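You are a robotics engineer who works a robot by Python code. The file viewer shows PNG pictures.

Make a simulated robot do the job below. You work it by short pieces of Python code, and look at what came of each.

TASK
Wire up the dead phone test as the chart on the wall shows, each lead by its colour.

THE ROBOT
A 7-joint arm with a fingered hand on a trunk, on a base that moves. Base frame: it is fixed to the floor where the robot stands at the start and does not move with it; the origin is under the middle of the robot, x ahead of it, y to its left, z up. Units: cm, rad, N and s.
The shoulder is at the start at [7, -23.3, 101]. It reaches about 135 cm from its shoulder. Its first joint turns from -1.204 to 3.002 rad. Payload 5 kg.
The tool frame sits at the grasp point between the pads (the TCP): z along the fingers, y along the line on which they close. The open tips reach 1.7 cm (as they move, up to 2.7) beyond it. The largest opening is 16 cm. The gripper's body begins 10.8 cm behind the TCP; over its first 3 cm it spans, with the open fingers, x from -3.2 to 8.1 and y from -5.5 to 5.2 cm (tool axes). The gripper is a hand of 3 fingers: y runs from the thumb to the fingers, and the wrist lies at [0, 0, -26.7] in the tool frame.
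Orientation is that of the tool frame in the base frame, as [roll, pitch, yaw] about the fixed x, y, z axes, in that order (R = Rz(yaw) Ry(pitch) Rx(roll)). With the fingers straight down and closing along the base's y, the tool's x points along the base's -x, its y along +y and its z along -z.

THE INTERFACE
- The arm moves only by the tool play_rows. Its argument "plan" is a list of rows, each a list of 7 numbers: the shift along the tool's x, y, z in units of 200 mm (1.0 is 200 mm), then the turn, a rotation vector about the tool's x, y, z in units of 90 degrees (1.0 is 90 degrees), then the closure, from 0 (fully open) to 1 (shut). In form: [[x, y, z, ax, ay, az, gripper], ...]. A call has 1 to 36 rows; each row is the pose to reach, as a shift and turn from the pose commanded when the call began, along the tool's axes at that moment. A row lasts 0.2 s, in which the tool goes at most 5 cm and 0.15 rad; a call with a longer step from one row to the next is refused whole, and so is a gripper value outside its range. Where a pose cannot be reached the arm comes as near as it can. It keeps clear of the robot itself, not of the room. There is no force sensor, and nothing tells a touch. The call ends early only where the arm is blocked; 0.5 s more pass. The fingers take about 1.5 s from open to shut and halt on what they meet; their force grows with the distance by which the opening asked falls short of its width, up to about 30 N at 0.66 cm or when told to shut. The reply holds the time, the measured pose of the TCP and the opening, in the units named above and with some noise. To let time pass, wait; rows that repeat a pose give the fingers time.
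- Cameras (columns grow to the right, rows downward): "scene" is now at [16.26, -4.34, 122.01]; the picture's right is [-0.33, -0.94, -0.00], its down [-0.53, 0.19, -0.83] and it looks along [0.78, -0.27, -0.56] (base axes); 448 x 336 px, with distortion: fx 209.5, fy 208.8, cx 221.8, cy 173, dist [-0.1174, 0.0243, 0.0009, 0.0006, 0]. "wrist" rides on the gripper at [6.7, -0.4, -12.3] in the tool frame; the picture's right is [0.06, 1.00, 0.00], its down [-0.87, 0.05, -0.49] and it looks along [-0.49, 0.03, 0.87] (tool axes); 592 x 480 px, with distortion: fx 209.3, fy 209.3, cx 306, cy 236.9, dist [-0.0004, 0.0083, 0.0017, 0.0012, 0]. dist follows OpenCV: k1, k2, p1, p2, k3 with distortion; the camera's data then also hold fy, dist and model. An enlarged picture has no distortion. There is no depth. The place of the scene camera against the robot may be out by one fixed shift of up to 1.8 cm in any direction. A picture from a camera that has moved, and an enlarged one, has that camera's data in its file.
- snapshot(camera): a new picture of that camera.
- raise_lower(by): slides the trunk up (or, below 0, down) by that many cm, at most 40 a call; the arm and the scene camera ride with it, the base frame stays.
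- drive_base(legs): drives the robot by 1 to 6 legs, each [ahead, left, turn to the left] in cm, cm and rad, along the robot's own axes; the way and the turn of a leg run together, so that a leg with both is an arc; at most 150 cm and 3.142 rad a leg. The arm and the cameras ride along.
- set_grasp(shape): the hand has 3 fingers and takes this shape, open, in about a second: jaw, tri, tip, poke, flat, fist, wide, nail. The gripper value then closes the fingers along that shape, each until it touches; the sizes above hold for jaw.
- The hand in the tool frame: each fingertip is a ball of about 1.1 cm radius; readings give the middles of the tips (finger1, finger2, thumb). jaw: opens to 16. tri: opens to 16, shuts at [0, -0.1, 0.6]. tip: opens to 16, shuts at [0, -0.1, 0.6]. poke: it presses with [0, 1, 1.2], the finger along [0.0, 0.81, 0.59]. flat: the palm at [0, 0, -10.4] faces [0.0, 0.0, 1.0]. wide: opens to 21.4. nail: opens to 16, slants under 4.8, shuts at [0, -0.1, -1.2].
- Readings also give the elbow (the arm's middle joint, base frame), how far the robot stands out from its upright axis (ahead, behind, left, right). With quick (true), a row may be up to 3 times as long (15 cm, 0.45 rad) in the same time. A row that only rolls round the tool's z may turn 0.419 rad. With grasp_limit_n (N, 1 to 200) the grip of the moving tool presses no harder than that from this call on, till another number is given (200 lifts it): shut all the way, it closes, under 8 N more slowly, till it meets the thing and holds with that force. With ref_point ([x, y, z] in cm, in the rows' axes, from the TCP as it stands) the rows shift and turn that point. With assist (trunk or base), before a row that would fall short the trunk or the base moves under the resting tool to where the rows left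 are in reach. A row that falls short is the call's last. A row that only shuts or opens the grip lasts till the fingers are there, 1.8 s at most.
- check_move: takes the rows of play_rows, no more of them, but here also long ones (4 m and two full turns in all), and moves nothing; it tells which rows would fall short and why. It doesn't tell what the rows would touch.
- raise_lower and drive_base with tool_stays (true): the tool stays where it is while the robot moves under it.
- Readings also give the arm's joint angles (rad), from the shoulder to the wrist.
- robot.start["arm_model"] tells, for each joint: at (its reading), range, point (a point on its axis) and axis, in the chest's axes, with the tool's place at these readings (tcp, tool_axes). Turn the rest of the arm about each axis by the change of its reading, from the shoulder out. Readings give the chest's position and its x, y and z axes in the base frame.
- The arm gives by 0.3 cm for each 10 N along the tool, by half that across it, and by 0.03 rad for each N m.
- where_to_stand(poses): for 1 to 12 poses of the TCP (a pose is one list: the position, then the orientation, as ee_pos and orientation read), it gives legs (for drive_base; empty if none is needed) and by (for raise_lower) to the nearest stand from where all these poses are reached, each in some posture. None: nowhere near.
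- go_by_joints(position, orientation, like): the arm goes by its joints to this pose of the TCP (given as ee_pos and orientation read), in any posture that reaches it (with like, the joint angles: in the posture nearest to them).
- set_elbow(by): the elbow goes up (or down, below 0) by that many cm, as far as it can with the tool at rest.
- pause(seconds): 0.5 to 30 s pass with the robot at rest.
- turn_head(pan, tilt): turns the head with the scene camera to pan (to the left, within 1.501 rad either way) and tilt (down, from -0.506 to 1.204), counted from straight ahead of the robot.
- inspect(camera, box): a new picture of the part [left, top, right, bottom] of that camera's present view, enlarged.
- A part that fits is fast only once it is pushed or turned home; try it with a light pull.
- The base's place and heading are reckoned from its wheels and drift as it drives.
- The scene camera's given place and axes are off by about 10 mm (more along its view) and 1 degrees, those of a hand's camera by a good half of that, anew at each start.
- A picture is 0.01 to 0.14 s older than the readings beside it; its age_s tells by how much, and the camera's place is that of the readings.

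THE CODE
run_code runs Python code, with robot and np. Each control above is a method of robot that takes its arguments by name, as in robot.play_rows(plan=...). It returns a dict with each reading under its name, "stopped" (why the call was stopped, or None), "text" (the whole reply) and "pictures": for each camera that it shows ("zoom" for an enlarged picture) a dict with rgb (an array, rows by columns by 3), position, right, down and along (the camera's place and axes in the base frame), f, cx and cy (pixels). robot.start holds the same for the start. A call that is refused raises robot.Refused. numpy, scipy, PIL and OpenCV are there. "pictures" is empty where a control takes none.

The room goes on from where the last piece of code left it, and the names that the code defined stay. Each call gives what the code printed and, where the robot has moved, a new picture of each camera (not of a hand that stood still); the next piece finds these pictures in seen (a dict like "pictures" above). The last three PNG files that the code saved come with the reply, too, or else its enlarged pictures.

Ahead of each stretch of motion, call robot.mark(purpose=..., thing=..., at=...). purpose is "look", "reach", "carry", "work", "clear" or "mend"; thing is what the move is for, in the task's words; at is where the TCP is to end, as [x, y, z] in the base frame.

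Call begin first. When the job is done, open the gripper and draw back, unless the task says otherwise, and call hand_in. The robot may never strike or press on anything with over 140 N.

Request:
begin()

```text
The code runs in /workdir/runs/start0.
clock: 0.0
ee_pos: [58.38, -37.74, 116.23]
orientation: [3.141, -0.001, -3.141]
gripper_width: 16.01
shape: jaw
fingertips: [[1.49, 8.98, 0.67], [-1.47, 9.05, 0.64], [-0.09, -9.23, 0.48]]
joint angles: [-0.122, 2.564, 0.51, 1.847, -1.433, 0.998, 0.689]
elbow: [15.82, -52.5, 148.38]
trunk travel left (down, up): [-40.0, 54.0]
robot x, y, heading: [-0.07, -0.02, 0.002]
stands out: [64.6, 28.0, 28.0, 63.0]
chest position: [0.24, -0.34, 100.88]
chest axes: [[1.0, 0.0, -0.0025], [0.0, 1.0, 0.0042], [0.0025, -0.0042, 1.0]]
head pan, tilt: [-0.337, 0.595]
at 0 s; pictures: scene, wrist
```

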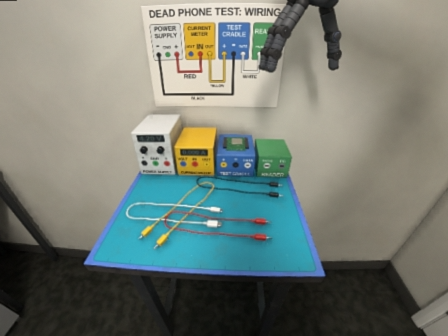

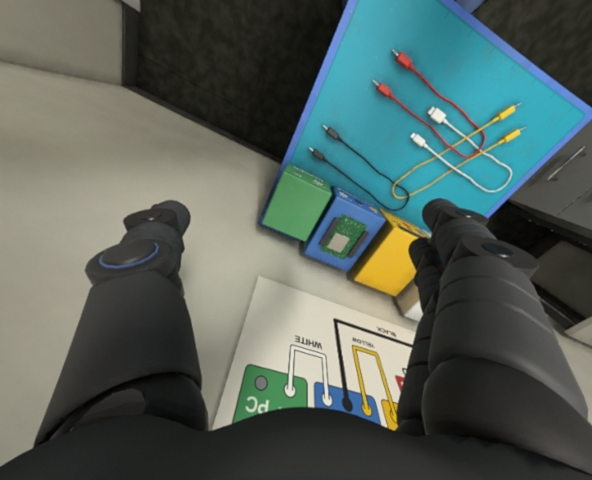

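```python
from PIL import Image
import cv2
print(robot.start.keys())
print(robot.start['arm_model'])
for k,v in robot.start['pictures'].items():
    print(k,{a:b for a,b in v.items() if a!='rgb'})
def save(p,name):
    Image.fromarray(p['rgb']).save(name)
r=robot.inspect(camera='scene',box=[135,0,295,120]); z1=r['pictures']['zoom']; save(z1,'z1.png'); print(z1['rgb'].shape, r['text'])
r=robot.inspect(camera='scene',box=[125,100,300,190]); z2=r['pictures']['zoom']; save(z2,'z2.png')
r=robot.inspect(camera='scene',box=[110,160,300,275]); z3=r['pictures']['zoom']; save(z3,'z3.png')
print({a:b for a,b in z3.items() if a!='rgb'})
```

```text
dict_keys(['stopped', 'text', 'clock', 'ee_pos', 'orientation', 'gripper_width', 'shape', 'fingertips', 'joint angles', 'elbow', 'trunk travel left (down, up)', 'robot x, y, heading', 'stands out', 'chest position', 'chest axes', 'head pan, tilt', 'pictures', 'arm_model'])
{'at': [-0.12182, 2.56354, 0.50876, 1.84603, -1.43326, 0.99903, 0.68993], 'range': [[-1.15192, 2.96706], [-0.40143, 2.56563], [-2.56563, 2.56563], [0.03491, 2.51327], [-1.46608, 1.46608], [-2.00713, 2.00713], [-3.00197, 3.00197]], 'point': [[6.74, -14.11, 0.13], [6.74, -22.9, 0.17], [8.42, -32.05, 14.22], [15.73, -51.85, 47.6], [52.55, -30.46, 47.65], [57.62, -36.61, 42.62], [57.64, -36.65, 37.12]], 'axis': [[0.0, -1.0, 0.0042], [-0.9929, 0.0005, 0.119], [0.0996, -0.5429, 0.8339], [-0.4269, 0.7337, 0.5286], [0.3402, -0.4114, 0.8456], [0.7714, 0.6363, -0.0008], [0.0049, -0.0072, -1.0]], 'slides': [False, False, False, False, False, False, False], 'tcp': [57.75, -36.8, 15.94], 'tool_axes': [[-1.0, 0.0001, -0.0049], [0.0002, 1.0, -0.0072], [0.0049, -0.0072, -1.0]]}
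scene {'position': array([ 16.26,  -4.34, 122.01]), 'right': array([-0.3308, -0.9437, -0.0031]), 'down': array([-0.531 ,  0.1889, -0.826 ]), 'along': array([ 0.7801, -0.2716, -0.5636]), 'f': 209.5, 'cx': 221.8, 'cy': 173.0, 'fy': 208.8, 'dist': array([-0.1174,  0.0243,  0.0009,  0.0006,  0.    ]), 'model': 'radial', 'age_s': 0.029}
wrist {'position': array([ 51.56, -38.13, 128.52]), 'right': array([-0.0619,  0.9981, -0.0018]), 'down': array([0.8692, 0.0549, 0.4913]), 'along': array([ 0.4904,  0.0289, -0.871 ]), 'f': 209.3, 'cx': 306.0, 'cy': 236.9, 'fy': 209.3, 'dist': array([-0.0004,  0.0083,  0.0017,  0.0012,  0.    ]), 'model': 'radial', 'age_s': 0.05}
(333, 448, 3) 2.39 times; it has an f, cx and cy of its own
{'position': array([ 16.26,  -4.34, 122.01]), 'right': array([-0.3308, -0.9437, -0.0031]), 'down': array([-0.531 ,  0.1889, -0.826 ]), 'along': array([ 0.7801, -0.2716, -0.5636]), 'f': 467.5, 'cx': 265.7, 'cy': 60.1, 'age_s': 0.029}
at 0 s; pictures: z1.png, z2.png, z3.png
```

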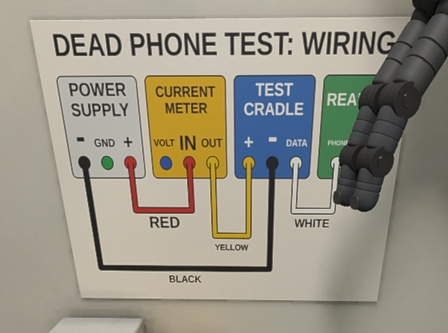

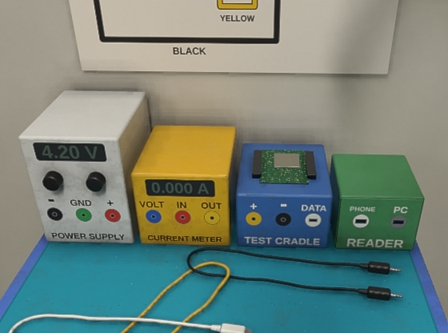

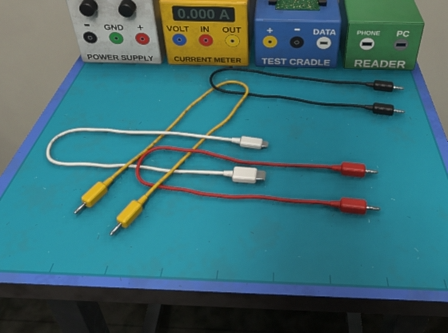

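```python
def zoom(cam,box,name):
    r=robot.inspect(camera=cam,box=box); z=r['pictures']['zoom']; save(z,name); return z
za=zoom('scene',[215,125,295,185],'z1.png')
zb=zoom('scene',[130,125,215,185],'z2.png')
zc=zoom('wrist',[220,280,420,440],'z3.png')
```

```text
at 0 s; pictures: z1.png, z2.png, z3.png
```

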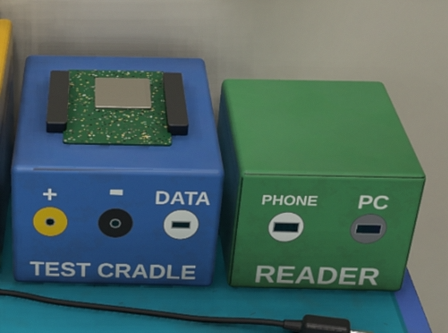

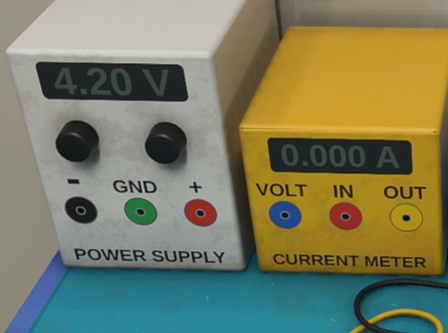

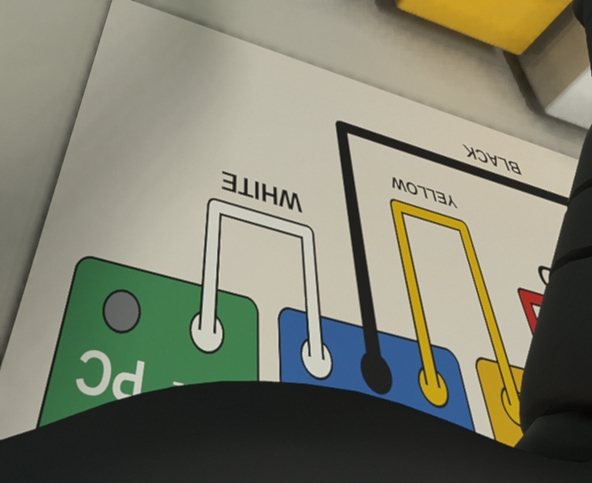

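```python
zd=zoom('scene',[185,190,275,255],'z1.png')
ze=zoom('wrist',[360,30,540,220],'z2.png')
zf=zoom('wrist',[250,100,430,300],'z3.png')
```

```text
at 0 s; pictures: z1.png, z2.png, z3.png
```

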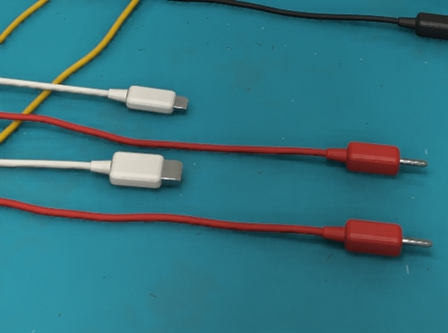

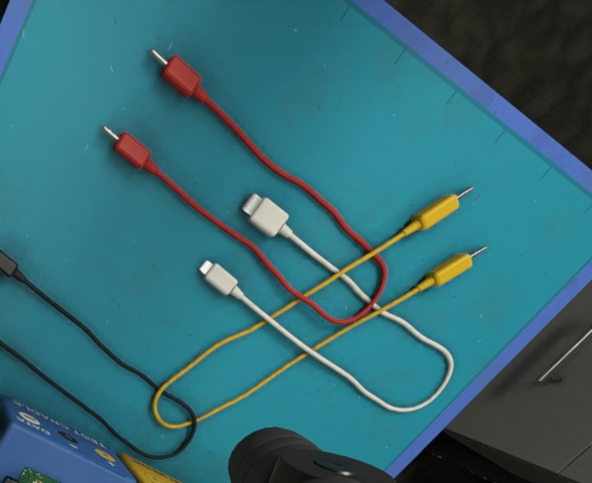

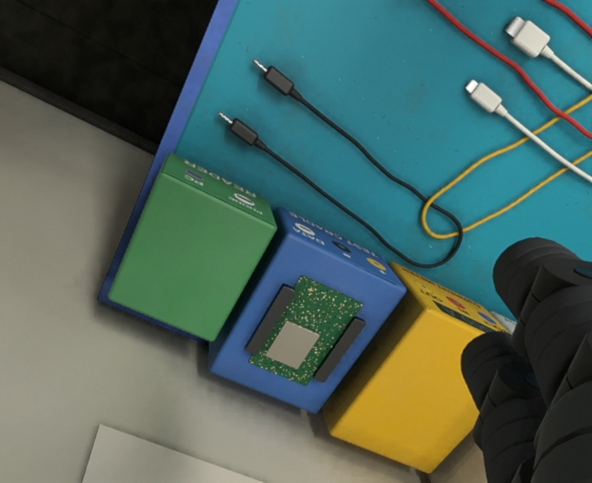

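```python
from scipy.spatial.transform import Rotation as Rot
from scipy.optimize import least_squares
np.set_printoptions(precision=3,suppress=True,linewidth=160)
def camR(p): return np.array([p['right'],p['down'],p['along']]).T
def Kmat(p): return np.array([[p['f'],0,p['cx']],[0,p.get('fy',p['f']),p['cy']],[0,0,1.]])
def ray(p,uv):
    d=p.get('dist',None)
    if d is not None:
        xy=cv2.undistortPointsIter(np.array([[uv]],float),Kmat(p),np.array(d,float),None,None,(cv2.TERM_CRITERIA_COUNT|cv2.TERM_CRITERIA_EPS,50,1e-9))[0,0]
    else:
        xy=np.array([(uv[0]-p['cx'])/p['f'],(uv[1]-p['cy'])/p.get('fy',p['f'])])
    v=camR(p)@np.array([xy[0],xy[1],1.]); return np.array(p['position'],float),v/np.linalg.norm(v)
def proj(p,X):
    X=np.atleast_2d(X).astype(float); c=(X-p['position'])@camR(p)
    d=p.get('dist',None)
    uv,_=cv2.projectPoints(c,np.zeros(3),np.zeros(3),Kmat(p),np.array(d,float) if d is not None else None)
    return uv[:,0,:].squeeze()
def tri(rs):
    A=np.zeros((3,3));b=np.zeros(3)
    for o,v in rs:
        M=np.eye(3)-np.outer(v,v);A+=M;b+=M@o
    X=np.linalg.solve(A,b)
    return X,[np.linalg.norm(np.cross(X-o,v)) for o,v in rs]
def onz(p,uv,z):
    o,v=ray(p,uv); return o+v*(z-o[2])/v[2]
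for nm,a,b in [('red far tip',(zd,(425,164)),(ze,(106,128))),('red near tip',(zd,(431,243)),(ze,(152,51))),
               ('usbc tip',(zd,(187,102)),(ze,(203,265))),('usba tip',(zd,(182,171)),(ze,(246,201))),
               ('yel tip L',(z3,(76,213)),(ze,(485,249))),('yel tip R',(z3,(111,235)),(ze,(472,189))),
               ('blk far',(z3,(402,88)),(zf,(221,115))),('blk near',(z3,(402,112)),(zf,(255,62))),
               ('reader TL',(za,(230,175)),(zf,(276,229))),('reader TR',(za,(424,176)),(zf,(160,171))),
               ('phone',(za,(286,227)),(zf,(244,198))),('data',(za,(181,224)),(zf,(303,230))),('cr+',(za,(50,221)),(zf,(377,264))),
               ]:
    print(nm,*tri([ray(*a),ray(*b)]))
zg=zoom('wrist',[420,95,500,175],'z1.png')
zh=zoom('wrist',[380,165,440,225],'z2.png')
zi=zoom('scene',[135,195,205,250],'z3.png')
```

```text
red far tip [ 45.121 -26.946  83.736] [np.float64(0.04323726317941886), np.float64(0.04323726317941268)]
red near tip [ 40.967 -24.84   83.605] [np.float64(0.03973292417311317), np.float64(0.03973292417310325)]
usbc tip [ 53.076 -17.524  83.539] [np.float64(0.182047194368212), np.float64(0.18204719436821212)]
usba tip [ 48.778 -15.705  83.445] [np.float64(0.14433504899566554), np.float64(0.14433504899567373)]
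yel tip L [50.68   3.608 83.113] [np.float64(0.18354170288997212), np.float64(0.18354170288996288)]
yel tip R [47.01   0.525 83.033] [np.float64(0.15569897264449636), np.float64(0.1556989726444942)]
blk far [ 56.424 -37.36   84.178] [np.float64(0.025933248196512482), np.float64(0.025933248196509506)]
blk near [ 52.501 -34.934  83.886] [np.float64(0.0708360712658763), np.float64(0.07083607126586028)]
reader TL [ 63.821 -32.375  90.868] [np.float64(0.44213964408956036), np.float64(0.4421396440895357)]
reader TR [ 59.67  -41.513  91.463] [np.float64(0.12946363473598171), np.float64(0.1294636347359763)]
phone [ 62.149 -35.035  88.063] [np.float64(0.19975459629973671), np.float64(0.1997545962997336)]
data [ 64.596 -29.824  87.855] [np.float64(0.2640971019781923), np.float64(0.2640971019781833)]
cr+ [ 67.227 -22.969  87.883] [np.float64(0.3141612236686557), np.float64(0.3141612236686359)]
at 0 s; pictures: z1.png, z2.png, z3.png
```

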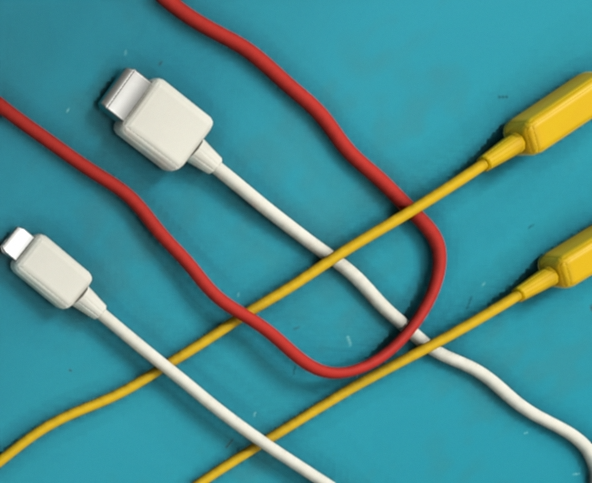

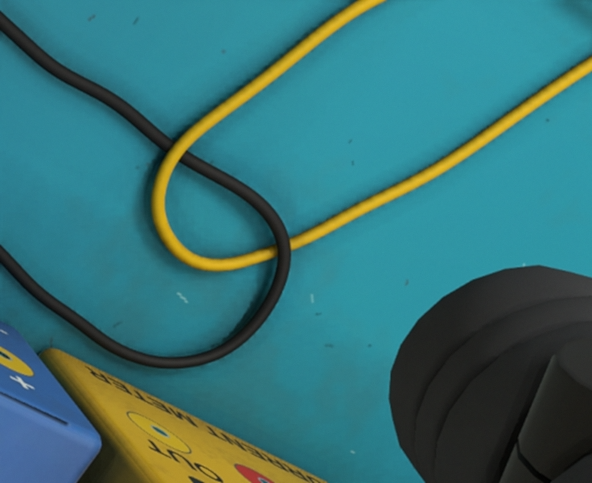

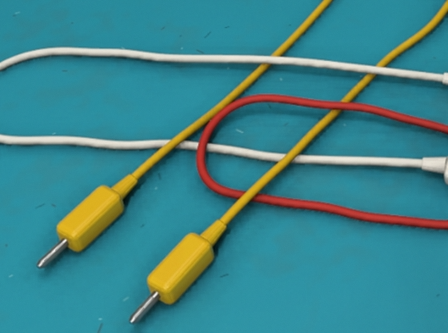

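```python
def ortho(pics,O,ex,ey,w,h,s):
    # image: pixel (i,j) -> O+ex*i/s+ey*j/s
    ii,jj=np.meshgrid(np.arange(int(w*s)),np.arange(int(h*s)))
    X=O+ii[...,None]*ex/s+jj[...,None]*ey/s
    out=np.zeros(X.shape,np.uint8)
    for p in pics:
        c=(X-p['position'])@camR(p)
        if 'dist' in p:
            uv=proj(p,X.reshape(-1,3)).reshape(X.shape[:2]+(2,)).astype(np.float32)
        else:
            uv=np.stack([p['cx']+p['f']*c[...,0]/c[...,2],p['cy']+p['f']*c[...,1]/c[...,2]],-1).astype(np.float32)
        H,W=p['rgb'].shape[:2]
        m=(uv[...,0]>=0)&(uv[...,0]<W-1)&(uv[...,1]>=0)&(uv[...,1]<H-1)&(c[...,2]>0)
        im=cv2.remap(p['rgb'],uv[...,0],uv[...,1],cv2.INTER_CUBIC)
        out[m]=im[m]
    return out
def tiles(cam,box,nx,ny,ov=4):
    l,t,r_,b=box; out=[]
    for i in range(nx):
        for j in range(ny):
            bx=[l+(r_-l)*i/nx-ov,t+(b-t)*j/ny-ov,l+(r_-l)*(i+1)/nx+ov,t+(b-t)*(j+1)/ny+ov]
            out.append(robot.inspect(camera=cam,box=[int(round(x)) for x in bx])['pictures']['zoom'])
    return out
S0=robot.start['pictures']['scene']; W0=robot.start['pictures']['wrist']
ST0=tiles('scene',[80,110,330,285],4,4)
WT0=tiles('wrist',[250,8,585,300],4,4)
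print(ST0[0]['f'],WT0[0]['f'])
th=np.radians(-21); U=np.array([np.cos(th),np.sin(th),0]); V=np.array([-np.sin(th),np.cos(th),0]); Z=np.array([0,0,1.])
def grid(im,u0,v0,s,step=5):
    im=im.copy();H,W=im.shape[:2]
    for u in range(int(np.ceil((u0-H/s)/step))*step,int(u0)+1,step):
        y=int((u0-u)*s); cv2.line(im,(0,y),(8,y),(255,255,255),1); cv2.putText(im,str(u),(10,y+4),0,0.4,(255,255,255),1)
    for v in range(int(np.ceil((v0-W/s)/step))*step,int(v0)+1,step):
        x=int((v0-v)*s); cv2.line(im,(x,0),(x,8),(255,255,255),1); cv2.putText(im,str(v),(x-8,20),0,0.4,(255,255,255),1)
    return im
for nm,T in (('z1.png',ST0),('z2.png',WT0)):
    im=ortho(T,U*85+V*35+Z*83.2,-V,-U,65,50,15)
    Image.fromarray(grid(im,85,35,15)).save(nm)
```

```text
1176.7 1272.9
at 0 s; pictures: z1.png, z2.png
```

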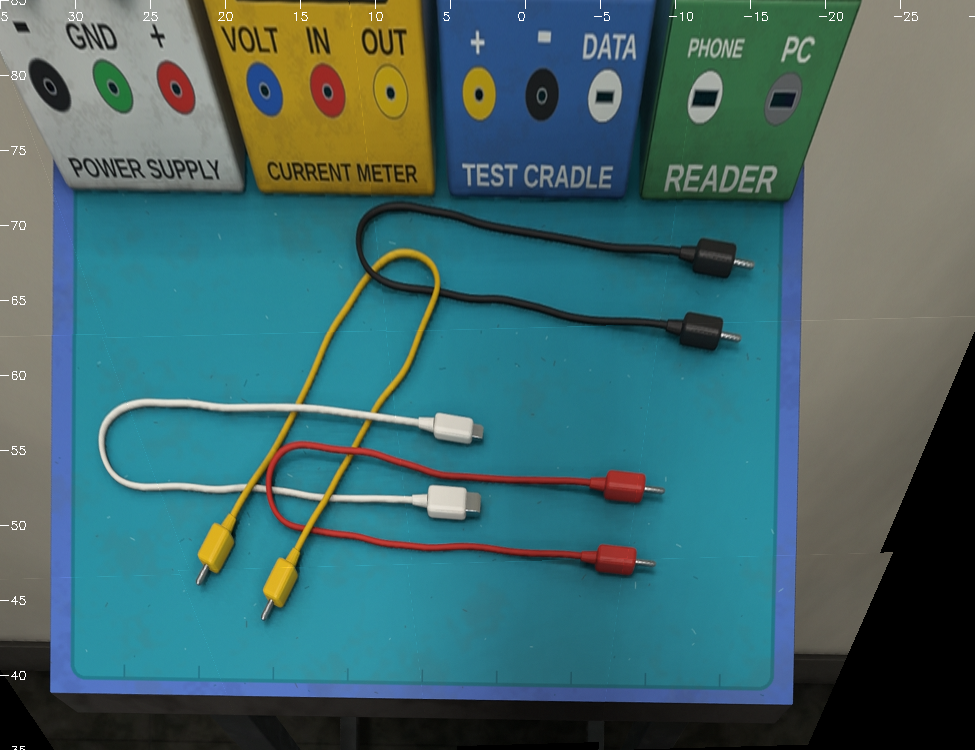

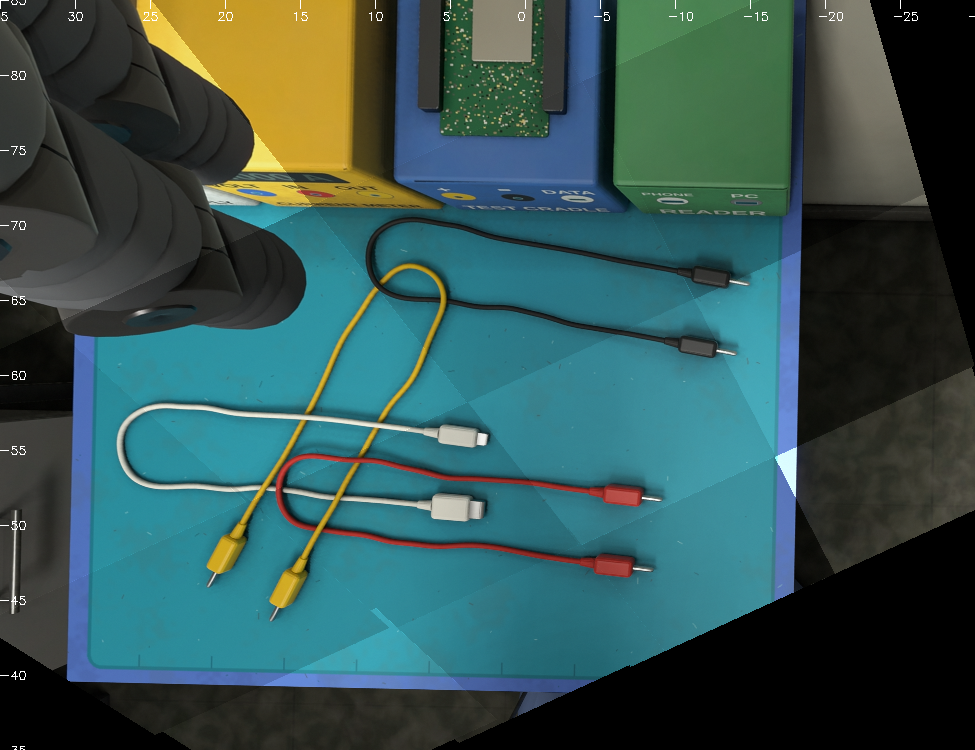

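```python
def crop(pics,X,half,scale=1,which=None):
    # best tile containing X
    best=None
    for p in pics:
        uv=proj(p,X); H,W=p['rgb'].shape[:2]
        m=min(uv[0],uv[1],W-uv[0],H-uv[1])
        if best is None or m>best[0]: best=(m,p,uv)
    return best
def zoomat(cam,base,X,hw,name=None):
    uv=proj(base,X); H,W=base['rgb'].shape[:2]; hh=hw*H/W
    bx=[uv[0]-hw,uv[1]-hh,uv[0]+hw,uv[1]+hh]
    dx=max(0,-bx[0])-max(0,bx[2]-W); dy=max(0,-bx[1])-max(0,bx[3]-H)
    bx=[bx[0]+dx,bx[1]+dy,bx[2]+dx,bx[3]+dy]
    z=robot.inspect(camera=cam,box=[int(round(x)) for x in bx])['pictures']['zoom']
    if name: save(z,name)
    return z
def T(u,v,z): return U*u+V*v+Z*z
def toT(X): X=np.asarray(X); return np.array([X@U,X@V,X[...,2]]).T
def mosaic(ims,name,nc=2):
    H=max(i.shape[0] for i in ims);W=max(i.shape[1] for i in ims);nr=-(-len(ims)//nc)
    out=np.zeros((H*nr,W*nc,3),np.uint8)
    for k,i in enumerate(ims): out[(k//nc)*H:(k//nc)*H+i.shape[0],(k%nc)*W:(k%nc)*W+i.shape[1]]=i
    Image.fromarray(out).save(name)
A=[zoomat('scene',S0,T(*x),18) for x in [(52.5,-7,83.3),(54,4.5,83.3),(47,18.5,83.3),(65,-12.5,83.3)]]
mosaic([a['rgb'] for a in A],'z1.png')
B=[zoomat('wrist',W0,T(*x),26) for x in [(50,-7,83.3),(54,4.5,83.3),(47,18.5,83.3),(64,-12.5,83.3)]]
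mosaic([a['rgb'] for a in B],'z2.png')
C=[zoomat('scene',S0,T(71.5,v,87.6),18) for v in (26,10,-2,-12)]
mosaic([a['rgb'] for a in C],'z3.png')
print([a['f'] for a in A],[a['f'] for a in B],[a['f'] for a in C])
```

```text
[2485.4, 2529.4, 2385.6, 2538.5] [2389.9, 2400.5, 2400.5, 2378.7] [2487.6, 2565.8, 2556.6, 2538.5]
at 0 s; pictures: z1.png, z2.png, z3.png
```

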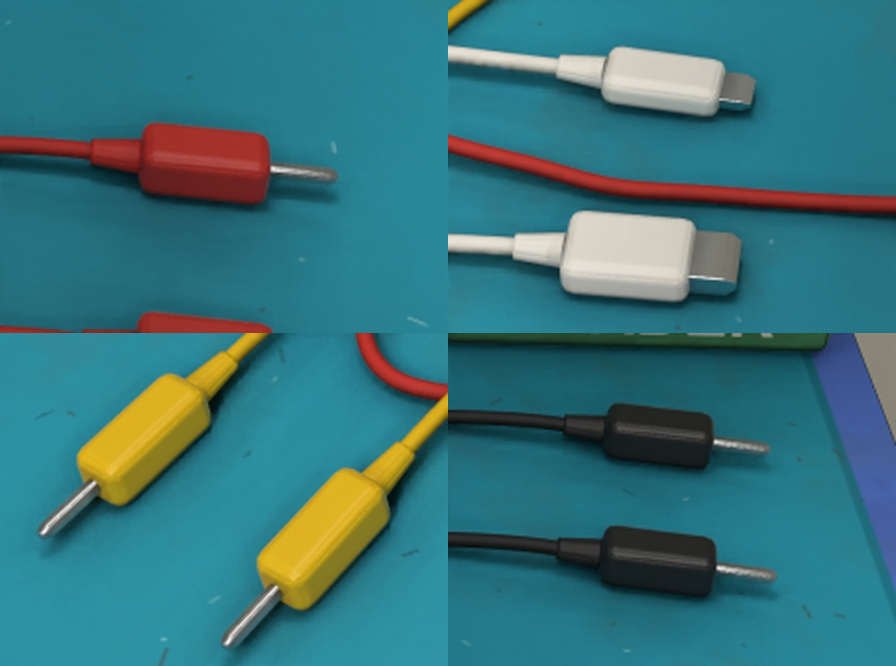

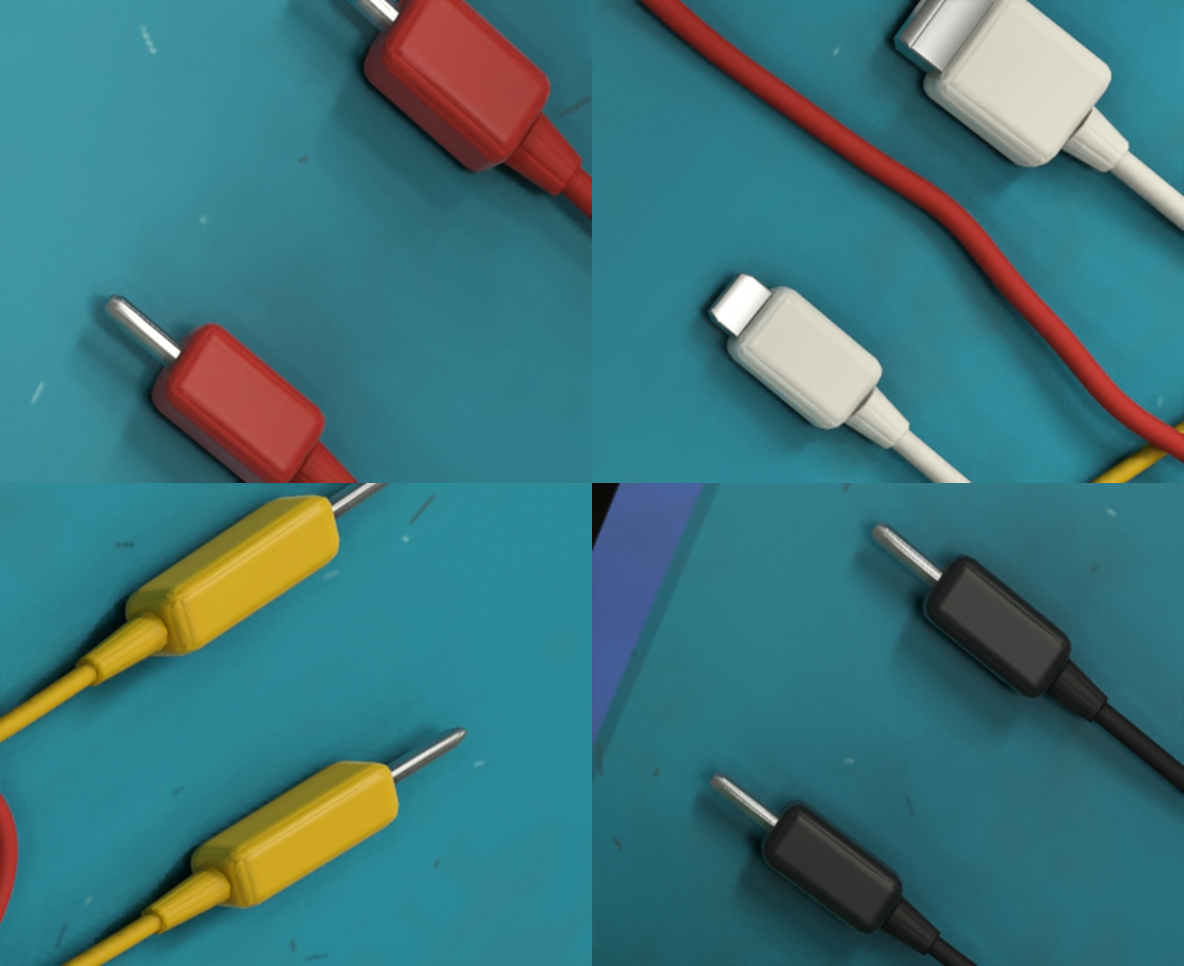

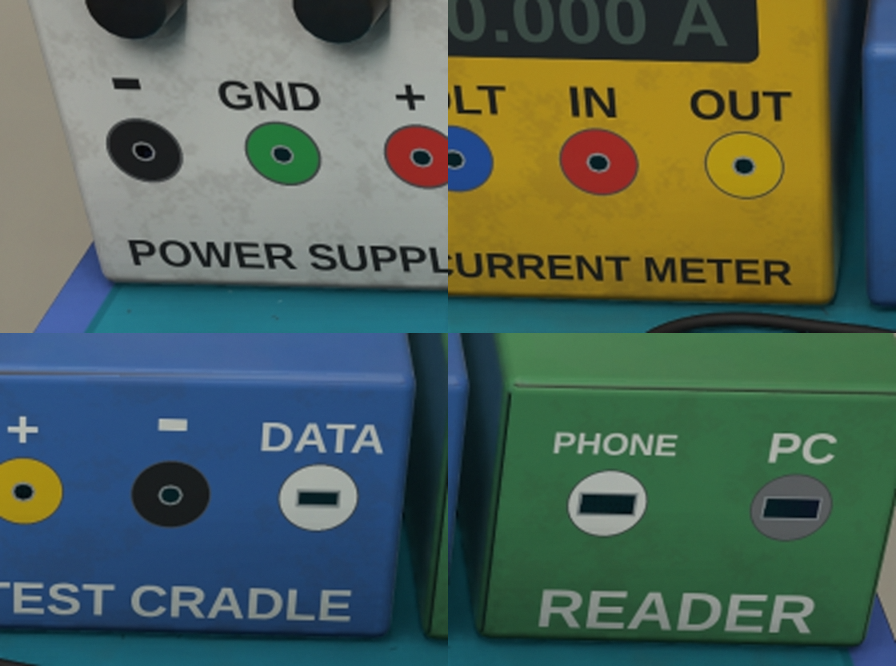

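```python
AM=robot.start['arm_model']
q0=np.array(AM['at']); QR=np.array(AM['range']); JP=np.array(AM['point']); JA=np.array(AM['axis']); JA=JA/np.linalg.norm(JA,axis=1)[:,None]
def fk(q,pts=False):
    R=np.eye(3);t=np.zeros(3);P=[]
    for i in range(7):
        P.append(R@JP[i]+t)
        Ri=Rot.from_rotvec(JA[i]*(q[i]-q0[i])).as_matrix(); ti=JP[i]-Ri@JP[i]
        t=R@ti+t; R=R@Ri
    p=R@np.array(AM['tcp'])+t; Rt=R@np.array(AM['tool_axes']).T
    return (p,Rt,np.array(P)) if pts else (p,Rt)
def Rof(r): return Rot.from_euler('xyz',r['orientation']).as_matrix()
def eul(R): return Rot.from_matrix(R).as_euler('xyz').tolist()
def Rtool(a,tilt=0,side=1):
    # a: heading of plug (deg, from U, ccw); fingers down and leaning toward plug's tip by tilt; side=1: camera behind plug
    d=np.cos(np.radians(a))*U+np.sin(np.radians(a))*V; t=np.radians(tilt)
    z=-Z*np.cos(t)+d*np.sin(t); x=(-d*np.cos(t)-Z*np.sin(t))*side
    return np.array([x,np.cross(z,x),z]).T
r=robot.start
print(np.array(r['chest axes']).T@fk(np.array(r['joint angles']))[0]+r['chest position'])
robot.mark(purpose='reach',thing='lead plugs',at=r['ee_pos'])
r=robot.set_grasp(shape='nail'); print(r['text']); last=r
poses=[]
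for (u,v,a) in [(67,-12.5,-95),(62,-11.5,-95),(52,-6.5,-92),(47.5,-6,-92),(56,4.5,-92),(48,20,152),(45.5,16,152)]:
    poses.append(list(T(u,v,84.5))+eul(Rtool(a)))
for v in (28,12,-10.5):
    poses.append(list(T(69,v,89))+eul(Rtool(0)))
print(robot.where_to_stand(poses=poses))
```

```text
[ 58.029 -37.155 116.515]
clock: 0.9
ee_pos: [58.4, -37.71, 116.23]
orientation: [3.141, -0.003, -3.141]
gripper_width: 16.01
shape: nail
fingertips: [[1.49, 8.98, 0.67], [-1.47, 9.05, 0.64], [-0.09, -9.23, 0.48]]
joint angles: [-0.122, 2.564, 0.508, 1.845, -1.433, 1.0, 0.689]
elbow: [16.01, -52.57, 148.11]
trunk travel left (down, up): [-40.0, 54.0]
robot x, y, heading: [-0.07, -0.02, 0.002]
stands out: [64.6, 28.0, 28.0, 63.0]
chest position: [0.24, -0.34, 100.88]
chest axes: [[1.0, 0.0, -0.0026], [0.0, 1.0, 0.0042], [0.0026, -0.0042, 1.0]]
head pan, tilt: [-0.337, 0.595]
{'stopped': None, 'text': 'legs: [[-7.5, 7.5, 0.0]]\nby: 0.0', 'legs': [[-7.5, 7.5, 0.0]], 'by': 0.0, 'pictures': {}}
at 1 s; pictures: scene, wrist
```

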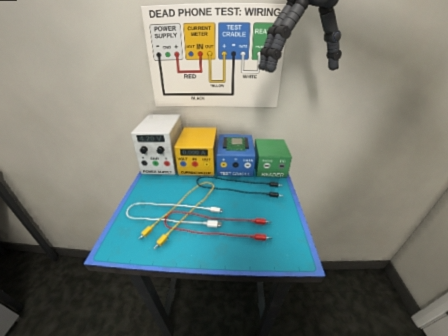

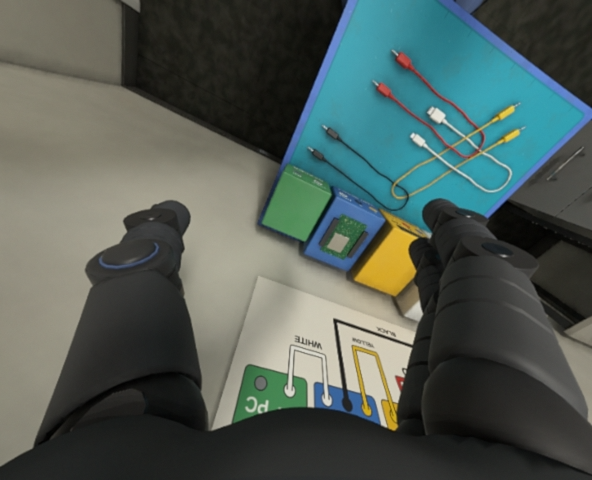

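```python
import time
def ik(p,R,qs,chest,w=0.03,mar=0.0):
    def f(q):
        pp,RR=fk(q)
        mid=QR.mean(1);half=(QR[:,1]-QR[:,0])/2
        return np.r_[(pp+chest-p),30*Rot.from_matrix(RR@R.T).as_rotvec(),w*((q-mid)/half)**4*10]
    s=least_squares(f,np.clip(qs,QR[:,0]+1e-3,QR[:,1]-1e-3),bounds=(QR[:,0],QR[:,1]),max_nfev=60)
    return s.x,np.linalg.norm(s.fun[:6]),np.min(np.minimum(s.x-QR[:,0],QR[:,1]-s.x))
G={'Bf':(67,-12.5,-95),'Rn':(47.5,-6,-92),'WA':(51.5,4.5,-92),'Y1':(48,20,152),'Y2':(45.5,16,152),'PS-':(69,28,0),'IN':(69,12,0),'PH':(69,-10.5,0)}
t0=time.time()
for ch in [(0.6,-1,100.6),(0.6,-1,115),(0,12,100.6),(0,12,115),(-5,12,100.6)]:
    for tilt in (0,20):
        print(ch,tilt)
        for k,(u,v,a) in G.items():
            qs=np.array([0,2.0,0.5,1.8,-1.0,1.0,0.69-np.radians(a-21)*1.0]); 
            if a>100: qs[6]=-1.5
            q,e,m=ik(T(u,v,84.5 if a else 88),Rtool(a,tilt),qs,np.array(ch))
            print('  ',k,q.round(2),round(e,2),round(m,2),(fk(q,True)[2][3]+ch).round(0))
print(time.time()-t0)
```

```text
(0.6, -1, 100.6) 0
   Bf [-0.78  2.11  1.01  2.17 -1.47  0.45  3.  ] 3.09 0.0 [ 31. -70. 122.]
   Rn [-0.85  2.04  1.26  2.42 -1.47  0.62  3.  ] 13.3 0.0 [ 30. -72. 119.]
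   WA [-1.02  2.35  1.34  2.18 -1.47  0.61  3.  ] 14.56 0.0 [ 43. -61. 122.]
   Y1 [-1.14  2.57  1.56  2.32 -1.31  0.4  -0.46] 6.08 0.0 [ 52. -51. 122.]
   Y2 [-1.1   2.57  1.56  2.4  -1.32  0.43 -0.38] 4.3 0.0 [ 51. -51. 123.]
   PS- [-1.15  2.57  1.47  1.91 -1.33  0.35  1.77] 9.05 0.0 [ 52. -51. 121.]
   IN [-0.95  2.57  1.22  1.96 -1.38  0.48  1.7 ] 0.03 0.0 [ 48. -51. 128.]
   PH [-0.48  2.35  0.61  2.16 -1.14  0.54  1.5 ] 0.0 0.22 [ 29. -62. 136.]
(0.6, -1, 100.6) 20
   Bf [-0.69  2.48  0.74  2.09 -1.47  0.55  3.  ] 3.94 0.0 [ 38. -56. 135.]
   Rn [-0.67  2.52  0.92  2.29 -1.47  0.78  3.  ] 14.12 0.0 [ 38. -54. 137.]
   WA [-0.83  2.57  1.07  2.14 -1.47  0.73  3.  ] 14.64 0.0 [ 45. -52. 133.]
   Y1 [-1.15  2.57  1.48  2.2  -1.14  0.56 -0.51] 0.15 0.0 [ 52. -51. 121.]
   Y2 [-0.89  2.55  1.18  2.31 -0.85  0.59 -0.43] 0.01 0.02 [ 46. -52. 130.]
   PS- [-1.15  2.57  1.51  2.06 -1.39  0.03  1.83] 9.91 0.0 [ 52. -51. 121.]
   IN [-0.97  2.57  1.32  2.16 -1.47  0.13  1.9 ] 0.52 0.0 [ 48. -51. 128.]
   PH [-0.41  2.32  0.64  2.37 -1.13  0.17  1.68] 0.0 0.14 [ 26. -63. 136.]
(0.6, -1, 115) 0
   Bf [-1.15  2.03  1.16  2.19 -1.41  0.18  3.  ] 3.48 0.0 [ 34. -73. 126.]
   Rn [-0.51  2.57  0.02  2.51 -0.31  0.16  3.  ] 12.38 0.0 [ 33. -54. 155.]
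   WA [-1.15  2.23  1.12  2.3  -1.14  0.26  3.  ] 14.82 0.0 [ 42. -66. 129.]
   Y1 [-1.15  2.57  1.23  2.36 -1.06  0.15 -0.5 ] 7.9 0.0 [ 53. -51. 134.]
   Y2 [-1.15  2.57  1.25  2.44 -1.09  0.14 -0.43] 6.18 0.0 [ 53. -51. 134.]
   PS- [-1.15  2.57  1.2   1.98 -1.06  0.23  1.8 ] 9.99 0.0 [ 53. -51. 134.]
   IN [-1.12  2.57  1.14  2.01 -1.25  0.27  1.76] 0.02 0.0 [ 52. -52. 135.]
   PH [-0.71  2.31  0.6   2.21 -1.04  0.29  1.55] 0.0 0.25 [ 35. -64. 143.]
(0.6, -1, 115) 20
   Bf [-1.02  2.36  0.88  2.07 -1.47  0.31  3.  ] 6.14 0.0 [ 44. -61. 135.]
   Rn [-1.11  2.31  1.08  2.31 -1.47  0.41  3.  ] 16.47 0.0 [ 44. -63. 132.]
   WA [-1.15  2.57  1.12  2.09 -1.47  0.5   3.  ] 16.35 0.0 [ 53. -52. 134.]
   Y1 [-1.15  2.57  1.13  2.26 -0.84  0.33 -0.56] 2.57 0.0 [ 53. -52. 134.]
   Y2 [-1.15  2.57  1.13  2.33 -0.87  0.31 -0.52] 0.44 0.0 [ 53. -52. 134.]
   PS- [-1.15  2.57  1.22  2.11 -1.12 -0.1   1.84] 11.12 0.0 [ 53. -51. 134.]
   IN [-1.15  2.57  1.22  2.2  -1.37 -0.11  1.95] 1.16 0.0 [ 53. -51. 134.]
   PH [-0.69  2.31  0.61  2.41 -1.06 -0.14  1.73] 0.01 0.1 [ 35. -64. 144.]
(0, 12, 100.6) 0
   Bf [-0.31  2.23  0.29  2.12 -1.14  0.48  2.88] 0.0 0.12 [ 21. -54. 133.]
   Rn [-0.41  1.93  0.79  2.48 -1.47  0.55  3.  ] 5.51 0.0 [ 18. -62. 120.]
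   WA [-0.84  2.11  1.16  2.3  -1.47  0.54  3.  ] 8.36 0.0 [ 31. -57. 121.]
   Y1 [-0.79  2.56  1.13  2.35 -1.13  0.47 -0.56] 0.01 0.01 [ 42. -39. 134.]
   Y2 [-0.73  2.5   1.1   2.45 -1.1   0.47 -0.52] 0.01 0.06 [ 39. -42. 135.]
   PS- [-1.09  2.57  1.36  1.82 -1.47  0.4   1.6 ] 2.09 0.0 [ 51. -38. 123.]
   IN [-0.7   2.48  0.82  1.98 -1.18  0.55  1.54] 0.01 0.09 [ 38. -43. 135.]
   PH [-0.32  2.3   0.32  2.06 -1.13  0.55  1.22] 0.0 0.27 [ 22. -52. 136.]
(0, 12, 100.6) 20
   Bf [-0.5   2.46  0.39  2.1  -1.3   0.46  2.95] 0.01 0.06 [ 31. -45. 138.]
   Rn [-0.48  2.3   0.7   2.41 -1.47  0.6   3.  ] 7.79 0.0 [ 27. -51. 134.]
   WA [-0.69  2.52  0.86  2.19 -1.47  0.67  3.  ] 9.13 0.0 [ 39. -41. 136.]
   Y1 [-0.79  2.42  0.99  2.26 -0.9   0.66 -0.68] 0.0 0.15 [ 40. -46. 131.]
   Y2 [-0.72  2.35  0.94  2.35 -0.89  0.66 -0.67] 0.0 0.16 [ 36. -49. 131.]
   PS- [-1.05  2.57  1.36  2.02 -1.47  0.08  1.77] 2.24 0.0 [ 50. -38. 125.]
   IN [-0.66  2.46  0.86  2.19 -1.18  0.17  1.72] 0.01 0.11 [ 36. -44. 135.]
   PH [-0.19  2.22  0.29  2.28 -1.08  0.16  1.37] 0.0 0.23 [ 17. -55. 134.]
(0, 12, 115) 0
   Bf [-0.57  2.13  0.34  2.14 -1.06  0.24  2.91] 0.01 0.09 [ 26. -58. 140.]
   Rn [-0.38  2.57 -0.16  2.51 -0.37  0.16  3.  ] 5.24 0.0 [ 27. -42. 157.]
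   WA [-1.15  2.02  1.17  2.35 -1.33  0.21  3.  ] 8.45 0.0 [ 33. -60. 125.]
   Y1 [-1.11  2.57  1.15  2.37 -1.18  0.16 -0.54] 0.02 0.0 [ 51. -39. 136.]
   Y2 [-0.98  2.56  1.    2.47 -1.06  0.14 -0.51] 0.01 0.01 [ 48. -39. 141.]
   PS- [-1.15  2.57  1.16  1.89 -1.23  0.27  1.66] 2.49 0.0 [ 52. -39. 134.]
   IN [-0.89  2.46  0.79  2.03 -1.07  0.33  1.59] 0.01 0.1 [ 44. -44. 142.]
   PH [-0.54  2.22  0.33  2.11 -1.03  0.32  1.27] 0.0 0.35 [ 28. -55. 143.]
(0, 12, 115) 20
   Bf [-0.9   2.23  0.71  2.09 -1.47  0.17  3.  ] 0.46 0.0 [ 37. -54. 136.]
   Rn [-0.89  2.11  0.83  2.41 -1.47  0.27  3.  ] 10.02 0.0 [ 33. -58. 133.]
   WA [-1.06  2.37  0.99  2.19 -1.47  0.37  3.  ] 11.46 0.0 [ 45. -48. 134.]
   Y1 [-0.98  2.47  0.87  2.28 -0.79  0.4  -0.73] 0.0 0.1 [ 46. -44. 139.]
   Y2 [-0.92  2.41  0.81  2.36 -0.78  0.38 -0.74] 0.0 0.15 [ 43. -46. 140.]
   PS- [-1.15  2.57  1.19  2.07 -1.28 -0.1   1.82] 3.05 0.0 [ 52. -38. 134.]
   IN [-0.88  2.46  0.81  2.23 -1.11 -0.09  1.78] 0.01 0.1 [ 43. -44. 142.]
   PH [-0.45  2.14  0.28  2.32 -0.99 -0.12  1.38] 0.0 0.2 [ 23. -58. 142.]
(-5, 12, 100.6) 0
   Bf [-0.43  2.26  0.38  2.01 -1.15  0.49  2.85] 0.0 0.15 [ 20. -53. 133.]
   Rn [-0.58  1.99  0.91  2.38 -1.47  0.5   3.  ] 4.52 0.0 [ 18. -61. 121.]
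   WA [-0.89  2.18  1.17  2.2  -1.47  0.5   3.  ] 6.8 0.0 [ 30. -55. 122.]
   Y1 [-0.84  2.57  1.13  2.24 -1.18  0.46 -0.66] 0.01 0.0 [ 39. -38. 132.]
   Y2 [-0.76  2.52  1.07  2.34 -1.12  0.47 -0.63] 0.01 0.05 [ 36. -41. 134.]
   PS- [-1.13  2.57  1.38  1.72 -1.47  0.37  1.52] 3.63 0.0 [ 46. -38. 121.]
   IN [-0.75  2.52  0.83  1.85 -1.2   0.56  1.46] 0.01 0.04 [ 36. -41. 134.]
   PH [-0.43  2.33  0.39  1.95 -1.14  0.57  1.19] 0.0 0.23 [ 21. -50. 136.]
(-5, 12, 100.6) 20
   Bf [-0.58  2.49  0.43  1.98 -1.32  0.47  2.89] 0.01 0.08 [ 29. -44. 137.]
   Rn [-0.56  2.36  0.73  2.31 -1.47  0.57  3.  ] 6.38 0.0 [ 26. -49. 135.]
   WA [-0.74  2.57  0.85  2.1  -1.47  0.64  3.  ] 7.23 0.0 [ 36. -39. 135.]
   Y1 [-0.83  2.45  0.99  2.15 -0.93  0.69 -0.77] 0.0 0.11 [ 36. -44. 130.]
   Y2 [-0.76  2.39  0.94  2.24 -0.92  0.68 -0.76] 0.0 0.18 [ 33. -47. 131.]
   PS- [-1.11  2.57  1.39  1.91 -1.47  0.04  1.67] 3.01 0.0 [ 46. -38. 122.]
   IN [-0.72  2.48  0.87  2.07 -1.18  0.17  1.65] 0.01 0.08 [ 34. -43. 134.]
   PH [-0.31  2.23  0.37  2.18 -1.08  0.17  1.34] 0.0 0.33 [ 16. -54. 134.]
4.920839309692383
at 1 s; pictures: none, as the robot has not moved
```

```python
for uv in [(0,303),(25,318),(10,335),(0,245),(55,255)]: print('scene floor',uv,toT(onz(S0,uv,0)))
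for uv in [(510,203),(591,230),(591,125),(560,150)]: print('wrist',uv,toT(onz(W0,uv,0)),toT(onz(W0,uv,50)),toT(onz(W0,uv,80)))
zoom('wrist',[430,0,592,380],'z1.png')
def ikb(p,R,qs,b):
    # b=(u,v,heading rel. table deg,z)
    Rb=Rot.from_euler('z',th+np.radians(b[2])).as_matrix(); c=T(b[0],b[1],b[3])
    q,e,m=ik(Rb.T@(p-c),Rb.T@R,qs,np.zeros(3))
    return q,e,m,toT(Rb@fk(q,True)[2][3]+c)
G={'Bf':(67,-12.5,-95),'Rn':(47.5,-6,-92),'WA':(51.5,4.5,-92),'Y1':(48,20,152),'Y2':(45.5,16,152),'PS-':(69,28,0),'PH':(69,-10.5,0)}
res=[]
t0=time.time()
for bu in (-10,-3):
  for bv in (20,28,36):
    for hd in (21,10,0):
        ms=[]
        for k,(u,v,a) in G.items():
            qs=np.array([-0.3,2.2,0.3,2.0,-1.0,0.5,{0:1.3}.get(a,2.6 if a<0 else -0.8)])
            q,e,m,el=ikb(T(u,v,84.5 if a else 88),Rtool(a,15),qs,(bu,bv,hd,100.6)); ms.append(m-e)
        print(bu,bv,hd,np.round(ms,2))
print(time.time()-t0)
```

```text
scene floor (0, 303) [ 57.255 133.368   0.   ]
scene floor (25, 318) [ 51.093 111.666   0.   ]
scene floor (10, 335) [ 43.295 113.211   0.   ]
scene floor (0, 245) [ 95.079 172.001   0.   ]
scene floor (55, 255) [ 90.917 120.938   0.   ]
wrist (510, 203) [ 50.764 120.734   0.   ] [55.057 67.103 50.   ] [57.633 34.924 80.   ]
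wrist (591, 230) [ 43.067 183.95    0.   ] [ 50.355 105.725  50.   ] [54.728 58.79  80.   ]
wrist (591, 125) [  3.643 120.608   0.   ] [26.268 67.026 50.   ] [39.844 34.876 80.   ]
wrist (560, 150) [ 17.609 118.491   0.   ] [34.801 65.732 50.   ] [45.117 34.077 80.   ]
-10 20 21 [ 0.19 -1.25 -3.79  0.23  0.19 -0.    0.36]
-10 20 10 [ 0.07 -0.84 -2.86  0.05  0.12 -4.41  0.28]
-10 20 0 [ -0.08  -0.06  -3.25  -2.78  -0.07 -11.89   0.15]
-10 28 21 [ 0.22  0.09 -0.83  0.23  0.16  0.1   0.38]
-10 28 10 [ 0.13  0.11 -0.24  0.15  0.22 -0.05  0.33]
-10 28 0 [-0.    0.09 -0.02 -0.01  0.06 -6.89  0.21]
-10 36 21 [0.25 0.14 0.11 0.21 0.16 0.2  0.39]
-10 36 10 [0.17 0.2  0.11 0.24 0.25 0.04 0.37]
-10 36 0 [ 0.05  0.15  0.04  0.08  0.15 -2.08  0.27]
-3 20 21 [ 0.19 -3.67 -6.83  0.12  0.04  0.    0.28]
-3 20 10 [ 0.12 -3.48 -5.97  0.07  0.13 -3.82  0.32]
-3 20 0 [ -0.01  -2.66  -4.92  -1.71  -0.01 -10.73   0.2 ]
-3 28 21 [ 0.23 -1.88 -3.47  0.07  0.    0.11  0.34]
-3 28 10 [ 0.17  0.   -3.01  0.17  0.1  -0.02  0.36]
-3 28 0 [ 0.06  0.03 -2.04  0.03  0.1  -5.62  0.27]
-3 36 21 [ 0.25 -0.06  0.01  0.06  0.01  0.21  0.37]
-3 36 10 [0.21 0.05 0.01 0.14 0.09 0.07 0.39]
-3 36 0 [ 0.11  0.12  0.03  0.14  0.17 -0.73  0.33]
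6.7222819328308105
at 1 s; pictures: z1.png
```

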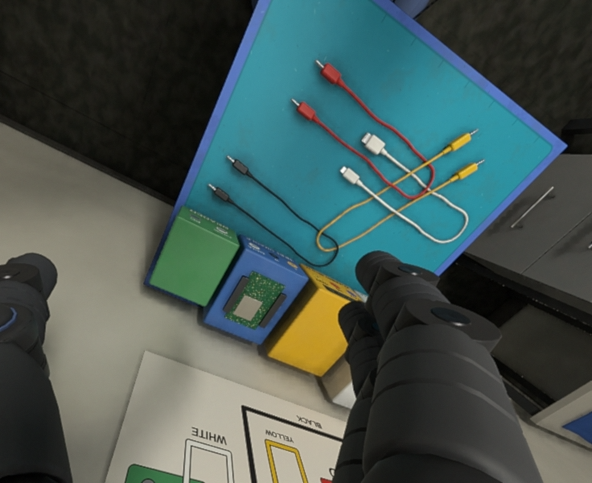

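```python
for bu,bv,hd,bz in [(-10,40,21,100.6),(-13,38,21,100.6),(-13,40,21,100.6),(-10,40,15,100.6),(-13,40,21,92),(-13,40,21,108)]:
    for tilt in (0,15,30):
        ms=[]
        for k,(u,v,a) in G.items():
            qs=np.array([-0.3,2.2,0.3,2.0,-1.0,0.5,{0:1.3}.get(a,2.6 if a<0 else -0.8)])
            q,e,m,el=ikb(T(u,v,84.5 if a else 88),Rtool(a,tilt),qs,(bu,bv,hd,bz)); ms.append(m-e)
        print(bu,bv,hd,bz,tilt,np.round(ms,2))
robot.mark(purpose='look',thing='floor beside the table',at=last['ee_pos'])
r=robot.turn_head(pan=1.35,tilt=1.0); last=r
p=r['pictures']['scene']
im=p['rgb'].copy()
for c in [(1,42)]:
    pts=np.array([[c[0]+28*np.cos(a),c[1]+28*np.sin(a),0] for a in np.linspace(0,2*np.pi,40)])
    for uv in proj(p,pts): cv2.circle(im,tuple(int(x) for x in uv),1,(0,255,0),-1)
Image.fromarray(im).resize((896,672)).save('z1.png')
```

```text
-10 40 21 100.6 0 [0.34 0.25 0.22 0.08 0.03 0.17 0.29]
-10 40 21 100.6 15 [0.26 0.17 0.18 0.22 0.17 0.24 0.39]
-10 40 21 100.6 30 [0.16 0.11 0.07 0.34 0.3  0.26 0.45]
-13 38 21 100.6 0 [0.34 0.28 0.27 0.15 0.09 0.14 0.29]
-13 38 21 100.6 15 [0.25 0.22 0.19 0.28 0.23 0.21 0.4 ]
-13 38 21 100.6 30 [0.15 0.14 0.08 0.36 0.36 0.25 0.49]
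-13 40 21 100.6 0 [0.34 0.3  0.29 0.15 0.1  0.15 0.29]
-13 40 21 100.6 15 [0.25 0.23 0.23 0.29 0.24 0.23 0.4 ]
-13 40 21 100.6 30 [0.16 0.14 0.1  0.36 0.36 0.27 0.49]
-10 40 15 100.6 0 [0.33 0.27 0.26 0.13 0.07 0.09 0.27]
-10 40 15 100.6 15 [0.23 0.2  0.19 0.26 0.21 0.16 0.4 ]
-10 40 15 100.6 30 [0.12 0.13 0.06 0.33 0.34 0.2  0.48]
-13 40 21 92 0 [0.25 0.22 0.26 0.21 0.16 0.09 0.2 ]
-13 40 21 92 15 [0.17 0.15 0.15 0.28 0.28 0.18 0.32]
-13 40 21 92 30 [0.09 0.07 0.03 0.28 0.27 0.24 0.42]
-13 40 21 108 0 [0.42 0.28 0.26 0.12 0.07 0.19 0.36]
-13 40 21 108 15 [0.32 0.21 0.17 0.27 0.22 0.25 0.47]
-13 40 21 108 30 [0.22 0.17 0.03 0.4  0.36 0.29 0.49]
Traceback (most recent call last):
  File "code10", line 11, in <module>
    p=r['pictures']['scene']
      ~~~~~~~~~~~~~^^^^^^^^^
KeyError: 'scene'
at 3 s; pictures: scene, wrist
```

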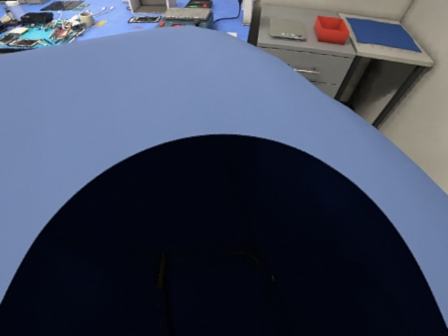

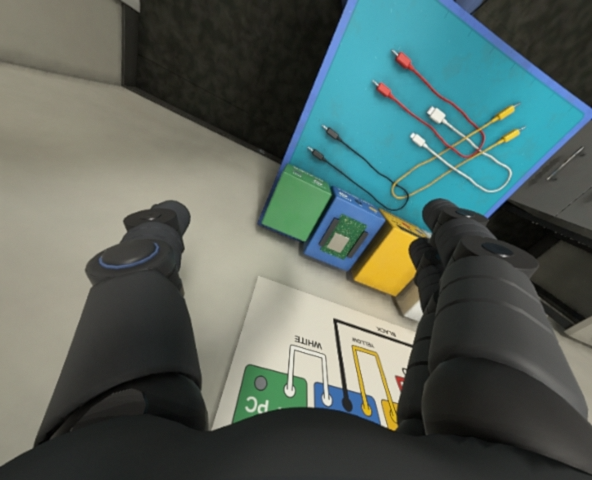

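```python
print(r['text'])
p=robot.snapshot(camera='scene')['pictures']['scene']
print({a:b for a,b in p.items() if a!='rgb'})
for uv in [(0,53),(100,38),(245,40),(258,44),(355,55),(430,65)]:
    print(uv,toT(onz(p,uv,75)),toT(onz(p,uv,83)))
print(toT(onz(p,(375,125),0)))
zoom('scene',[0,0,448,130],'z1.png')
```

```text
clock: 3.0
ee_pos: [58.4, -37.71, 116.23]
orientation: [3.141, -0.003, -3.141]
gripper_width: 16.01
shape: nail
fingertips: [[1.49, 8.98, 0.67], [-1.47, 9.05, 0.64], [-0.09, -9.23, 0.48]]
joint angles: [-0.122, 2.564, 0.508, 1.845, -1.433, 1.0, 0.689]
elbow: [16.01, -52.57, 148.11]
trunk travel left (down, up): [-40.0, 54.0]
robot x, y, heading: [-0.07, -0.02, 0.002]
stands out: [64.6, 28.0, 28.0, 63.0]
chest position: [0.24, -0.34, 100.88]
chest axes: [[1.0, 0.0, -0.0025], [0.0, 1.0, 0.0041], [0.0025, -0.0041, 1.0]]
head pan, tilt: [1.347, 1.0]
{'position': array([  7.24,   8.05, 117.91]), 'right': array([ 0.975, -0.222, -0.003]), 'down': array([-0.188, -0.819, -0.543]), 'along': array([ 0.117,  0.53 , -0.84 ]), 'f': 209.5, 'cx': 221.8, 'cy': 173.0, 'fy': 208.8, 'dist': array([-0.117,  0.024,  0.001,  0.001,  0.   ]), 'model': 'radial', 'age_s': 0.03}
(0, 53) [-121.476   93.611   75.   ] [-98.106  78.043  83.   ]
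(100, 38) [-71.746 108.552  75.   ] [-57.647  90.199  83.   ]
(245, 40) [ -0.122 110.347  75.   ] [ 0.623 91.659 83.   ]
(258, 44) [  5.868 107.278  75.   ] [ 5.496 89.162 83.   ]
(355, 55) [ 48.975 107.369  75.   ] [40.566 89.236 83.   ]
(430, 65) [ 84.201 108.383  75.   ] [69.225 90.061 83.   ]
[114.833 152.338   0.   ]
at 3 s; pictures: z1.png
```

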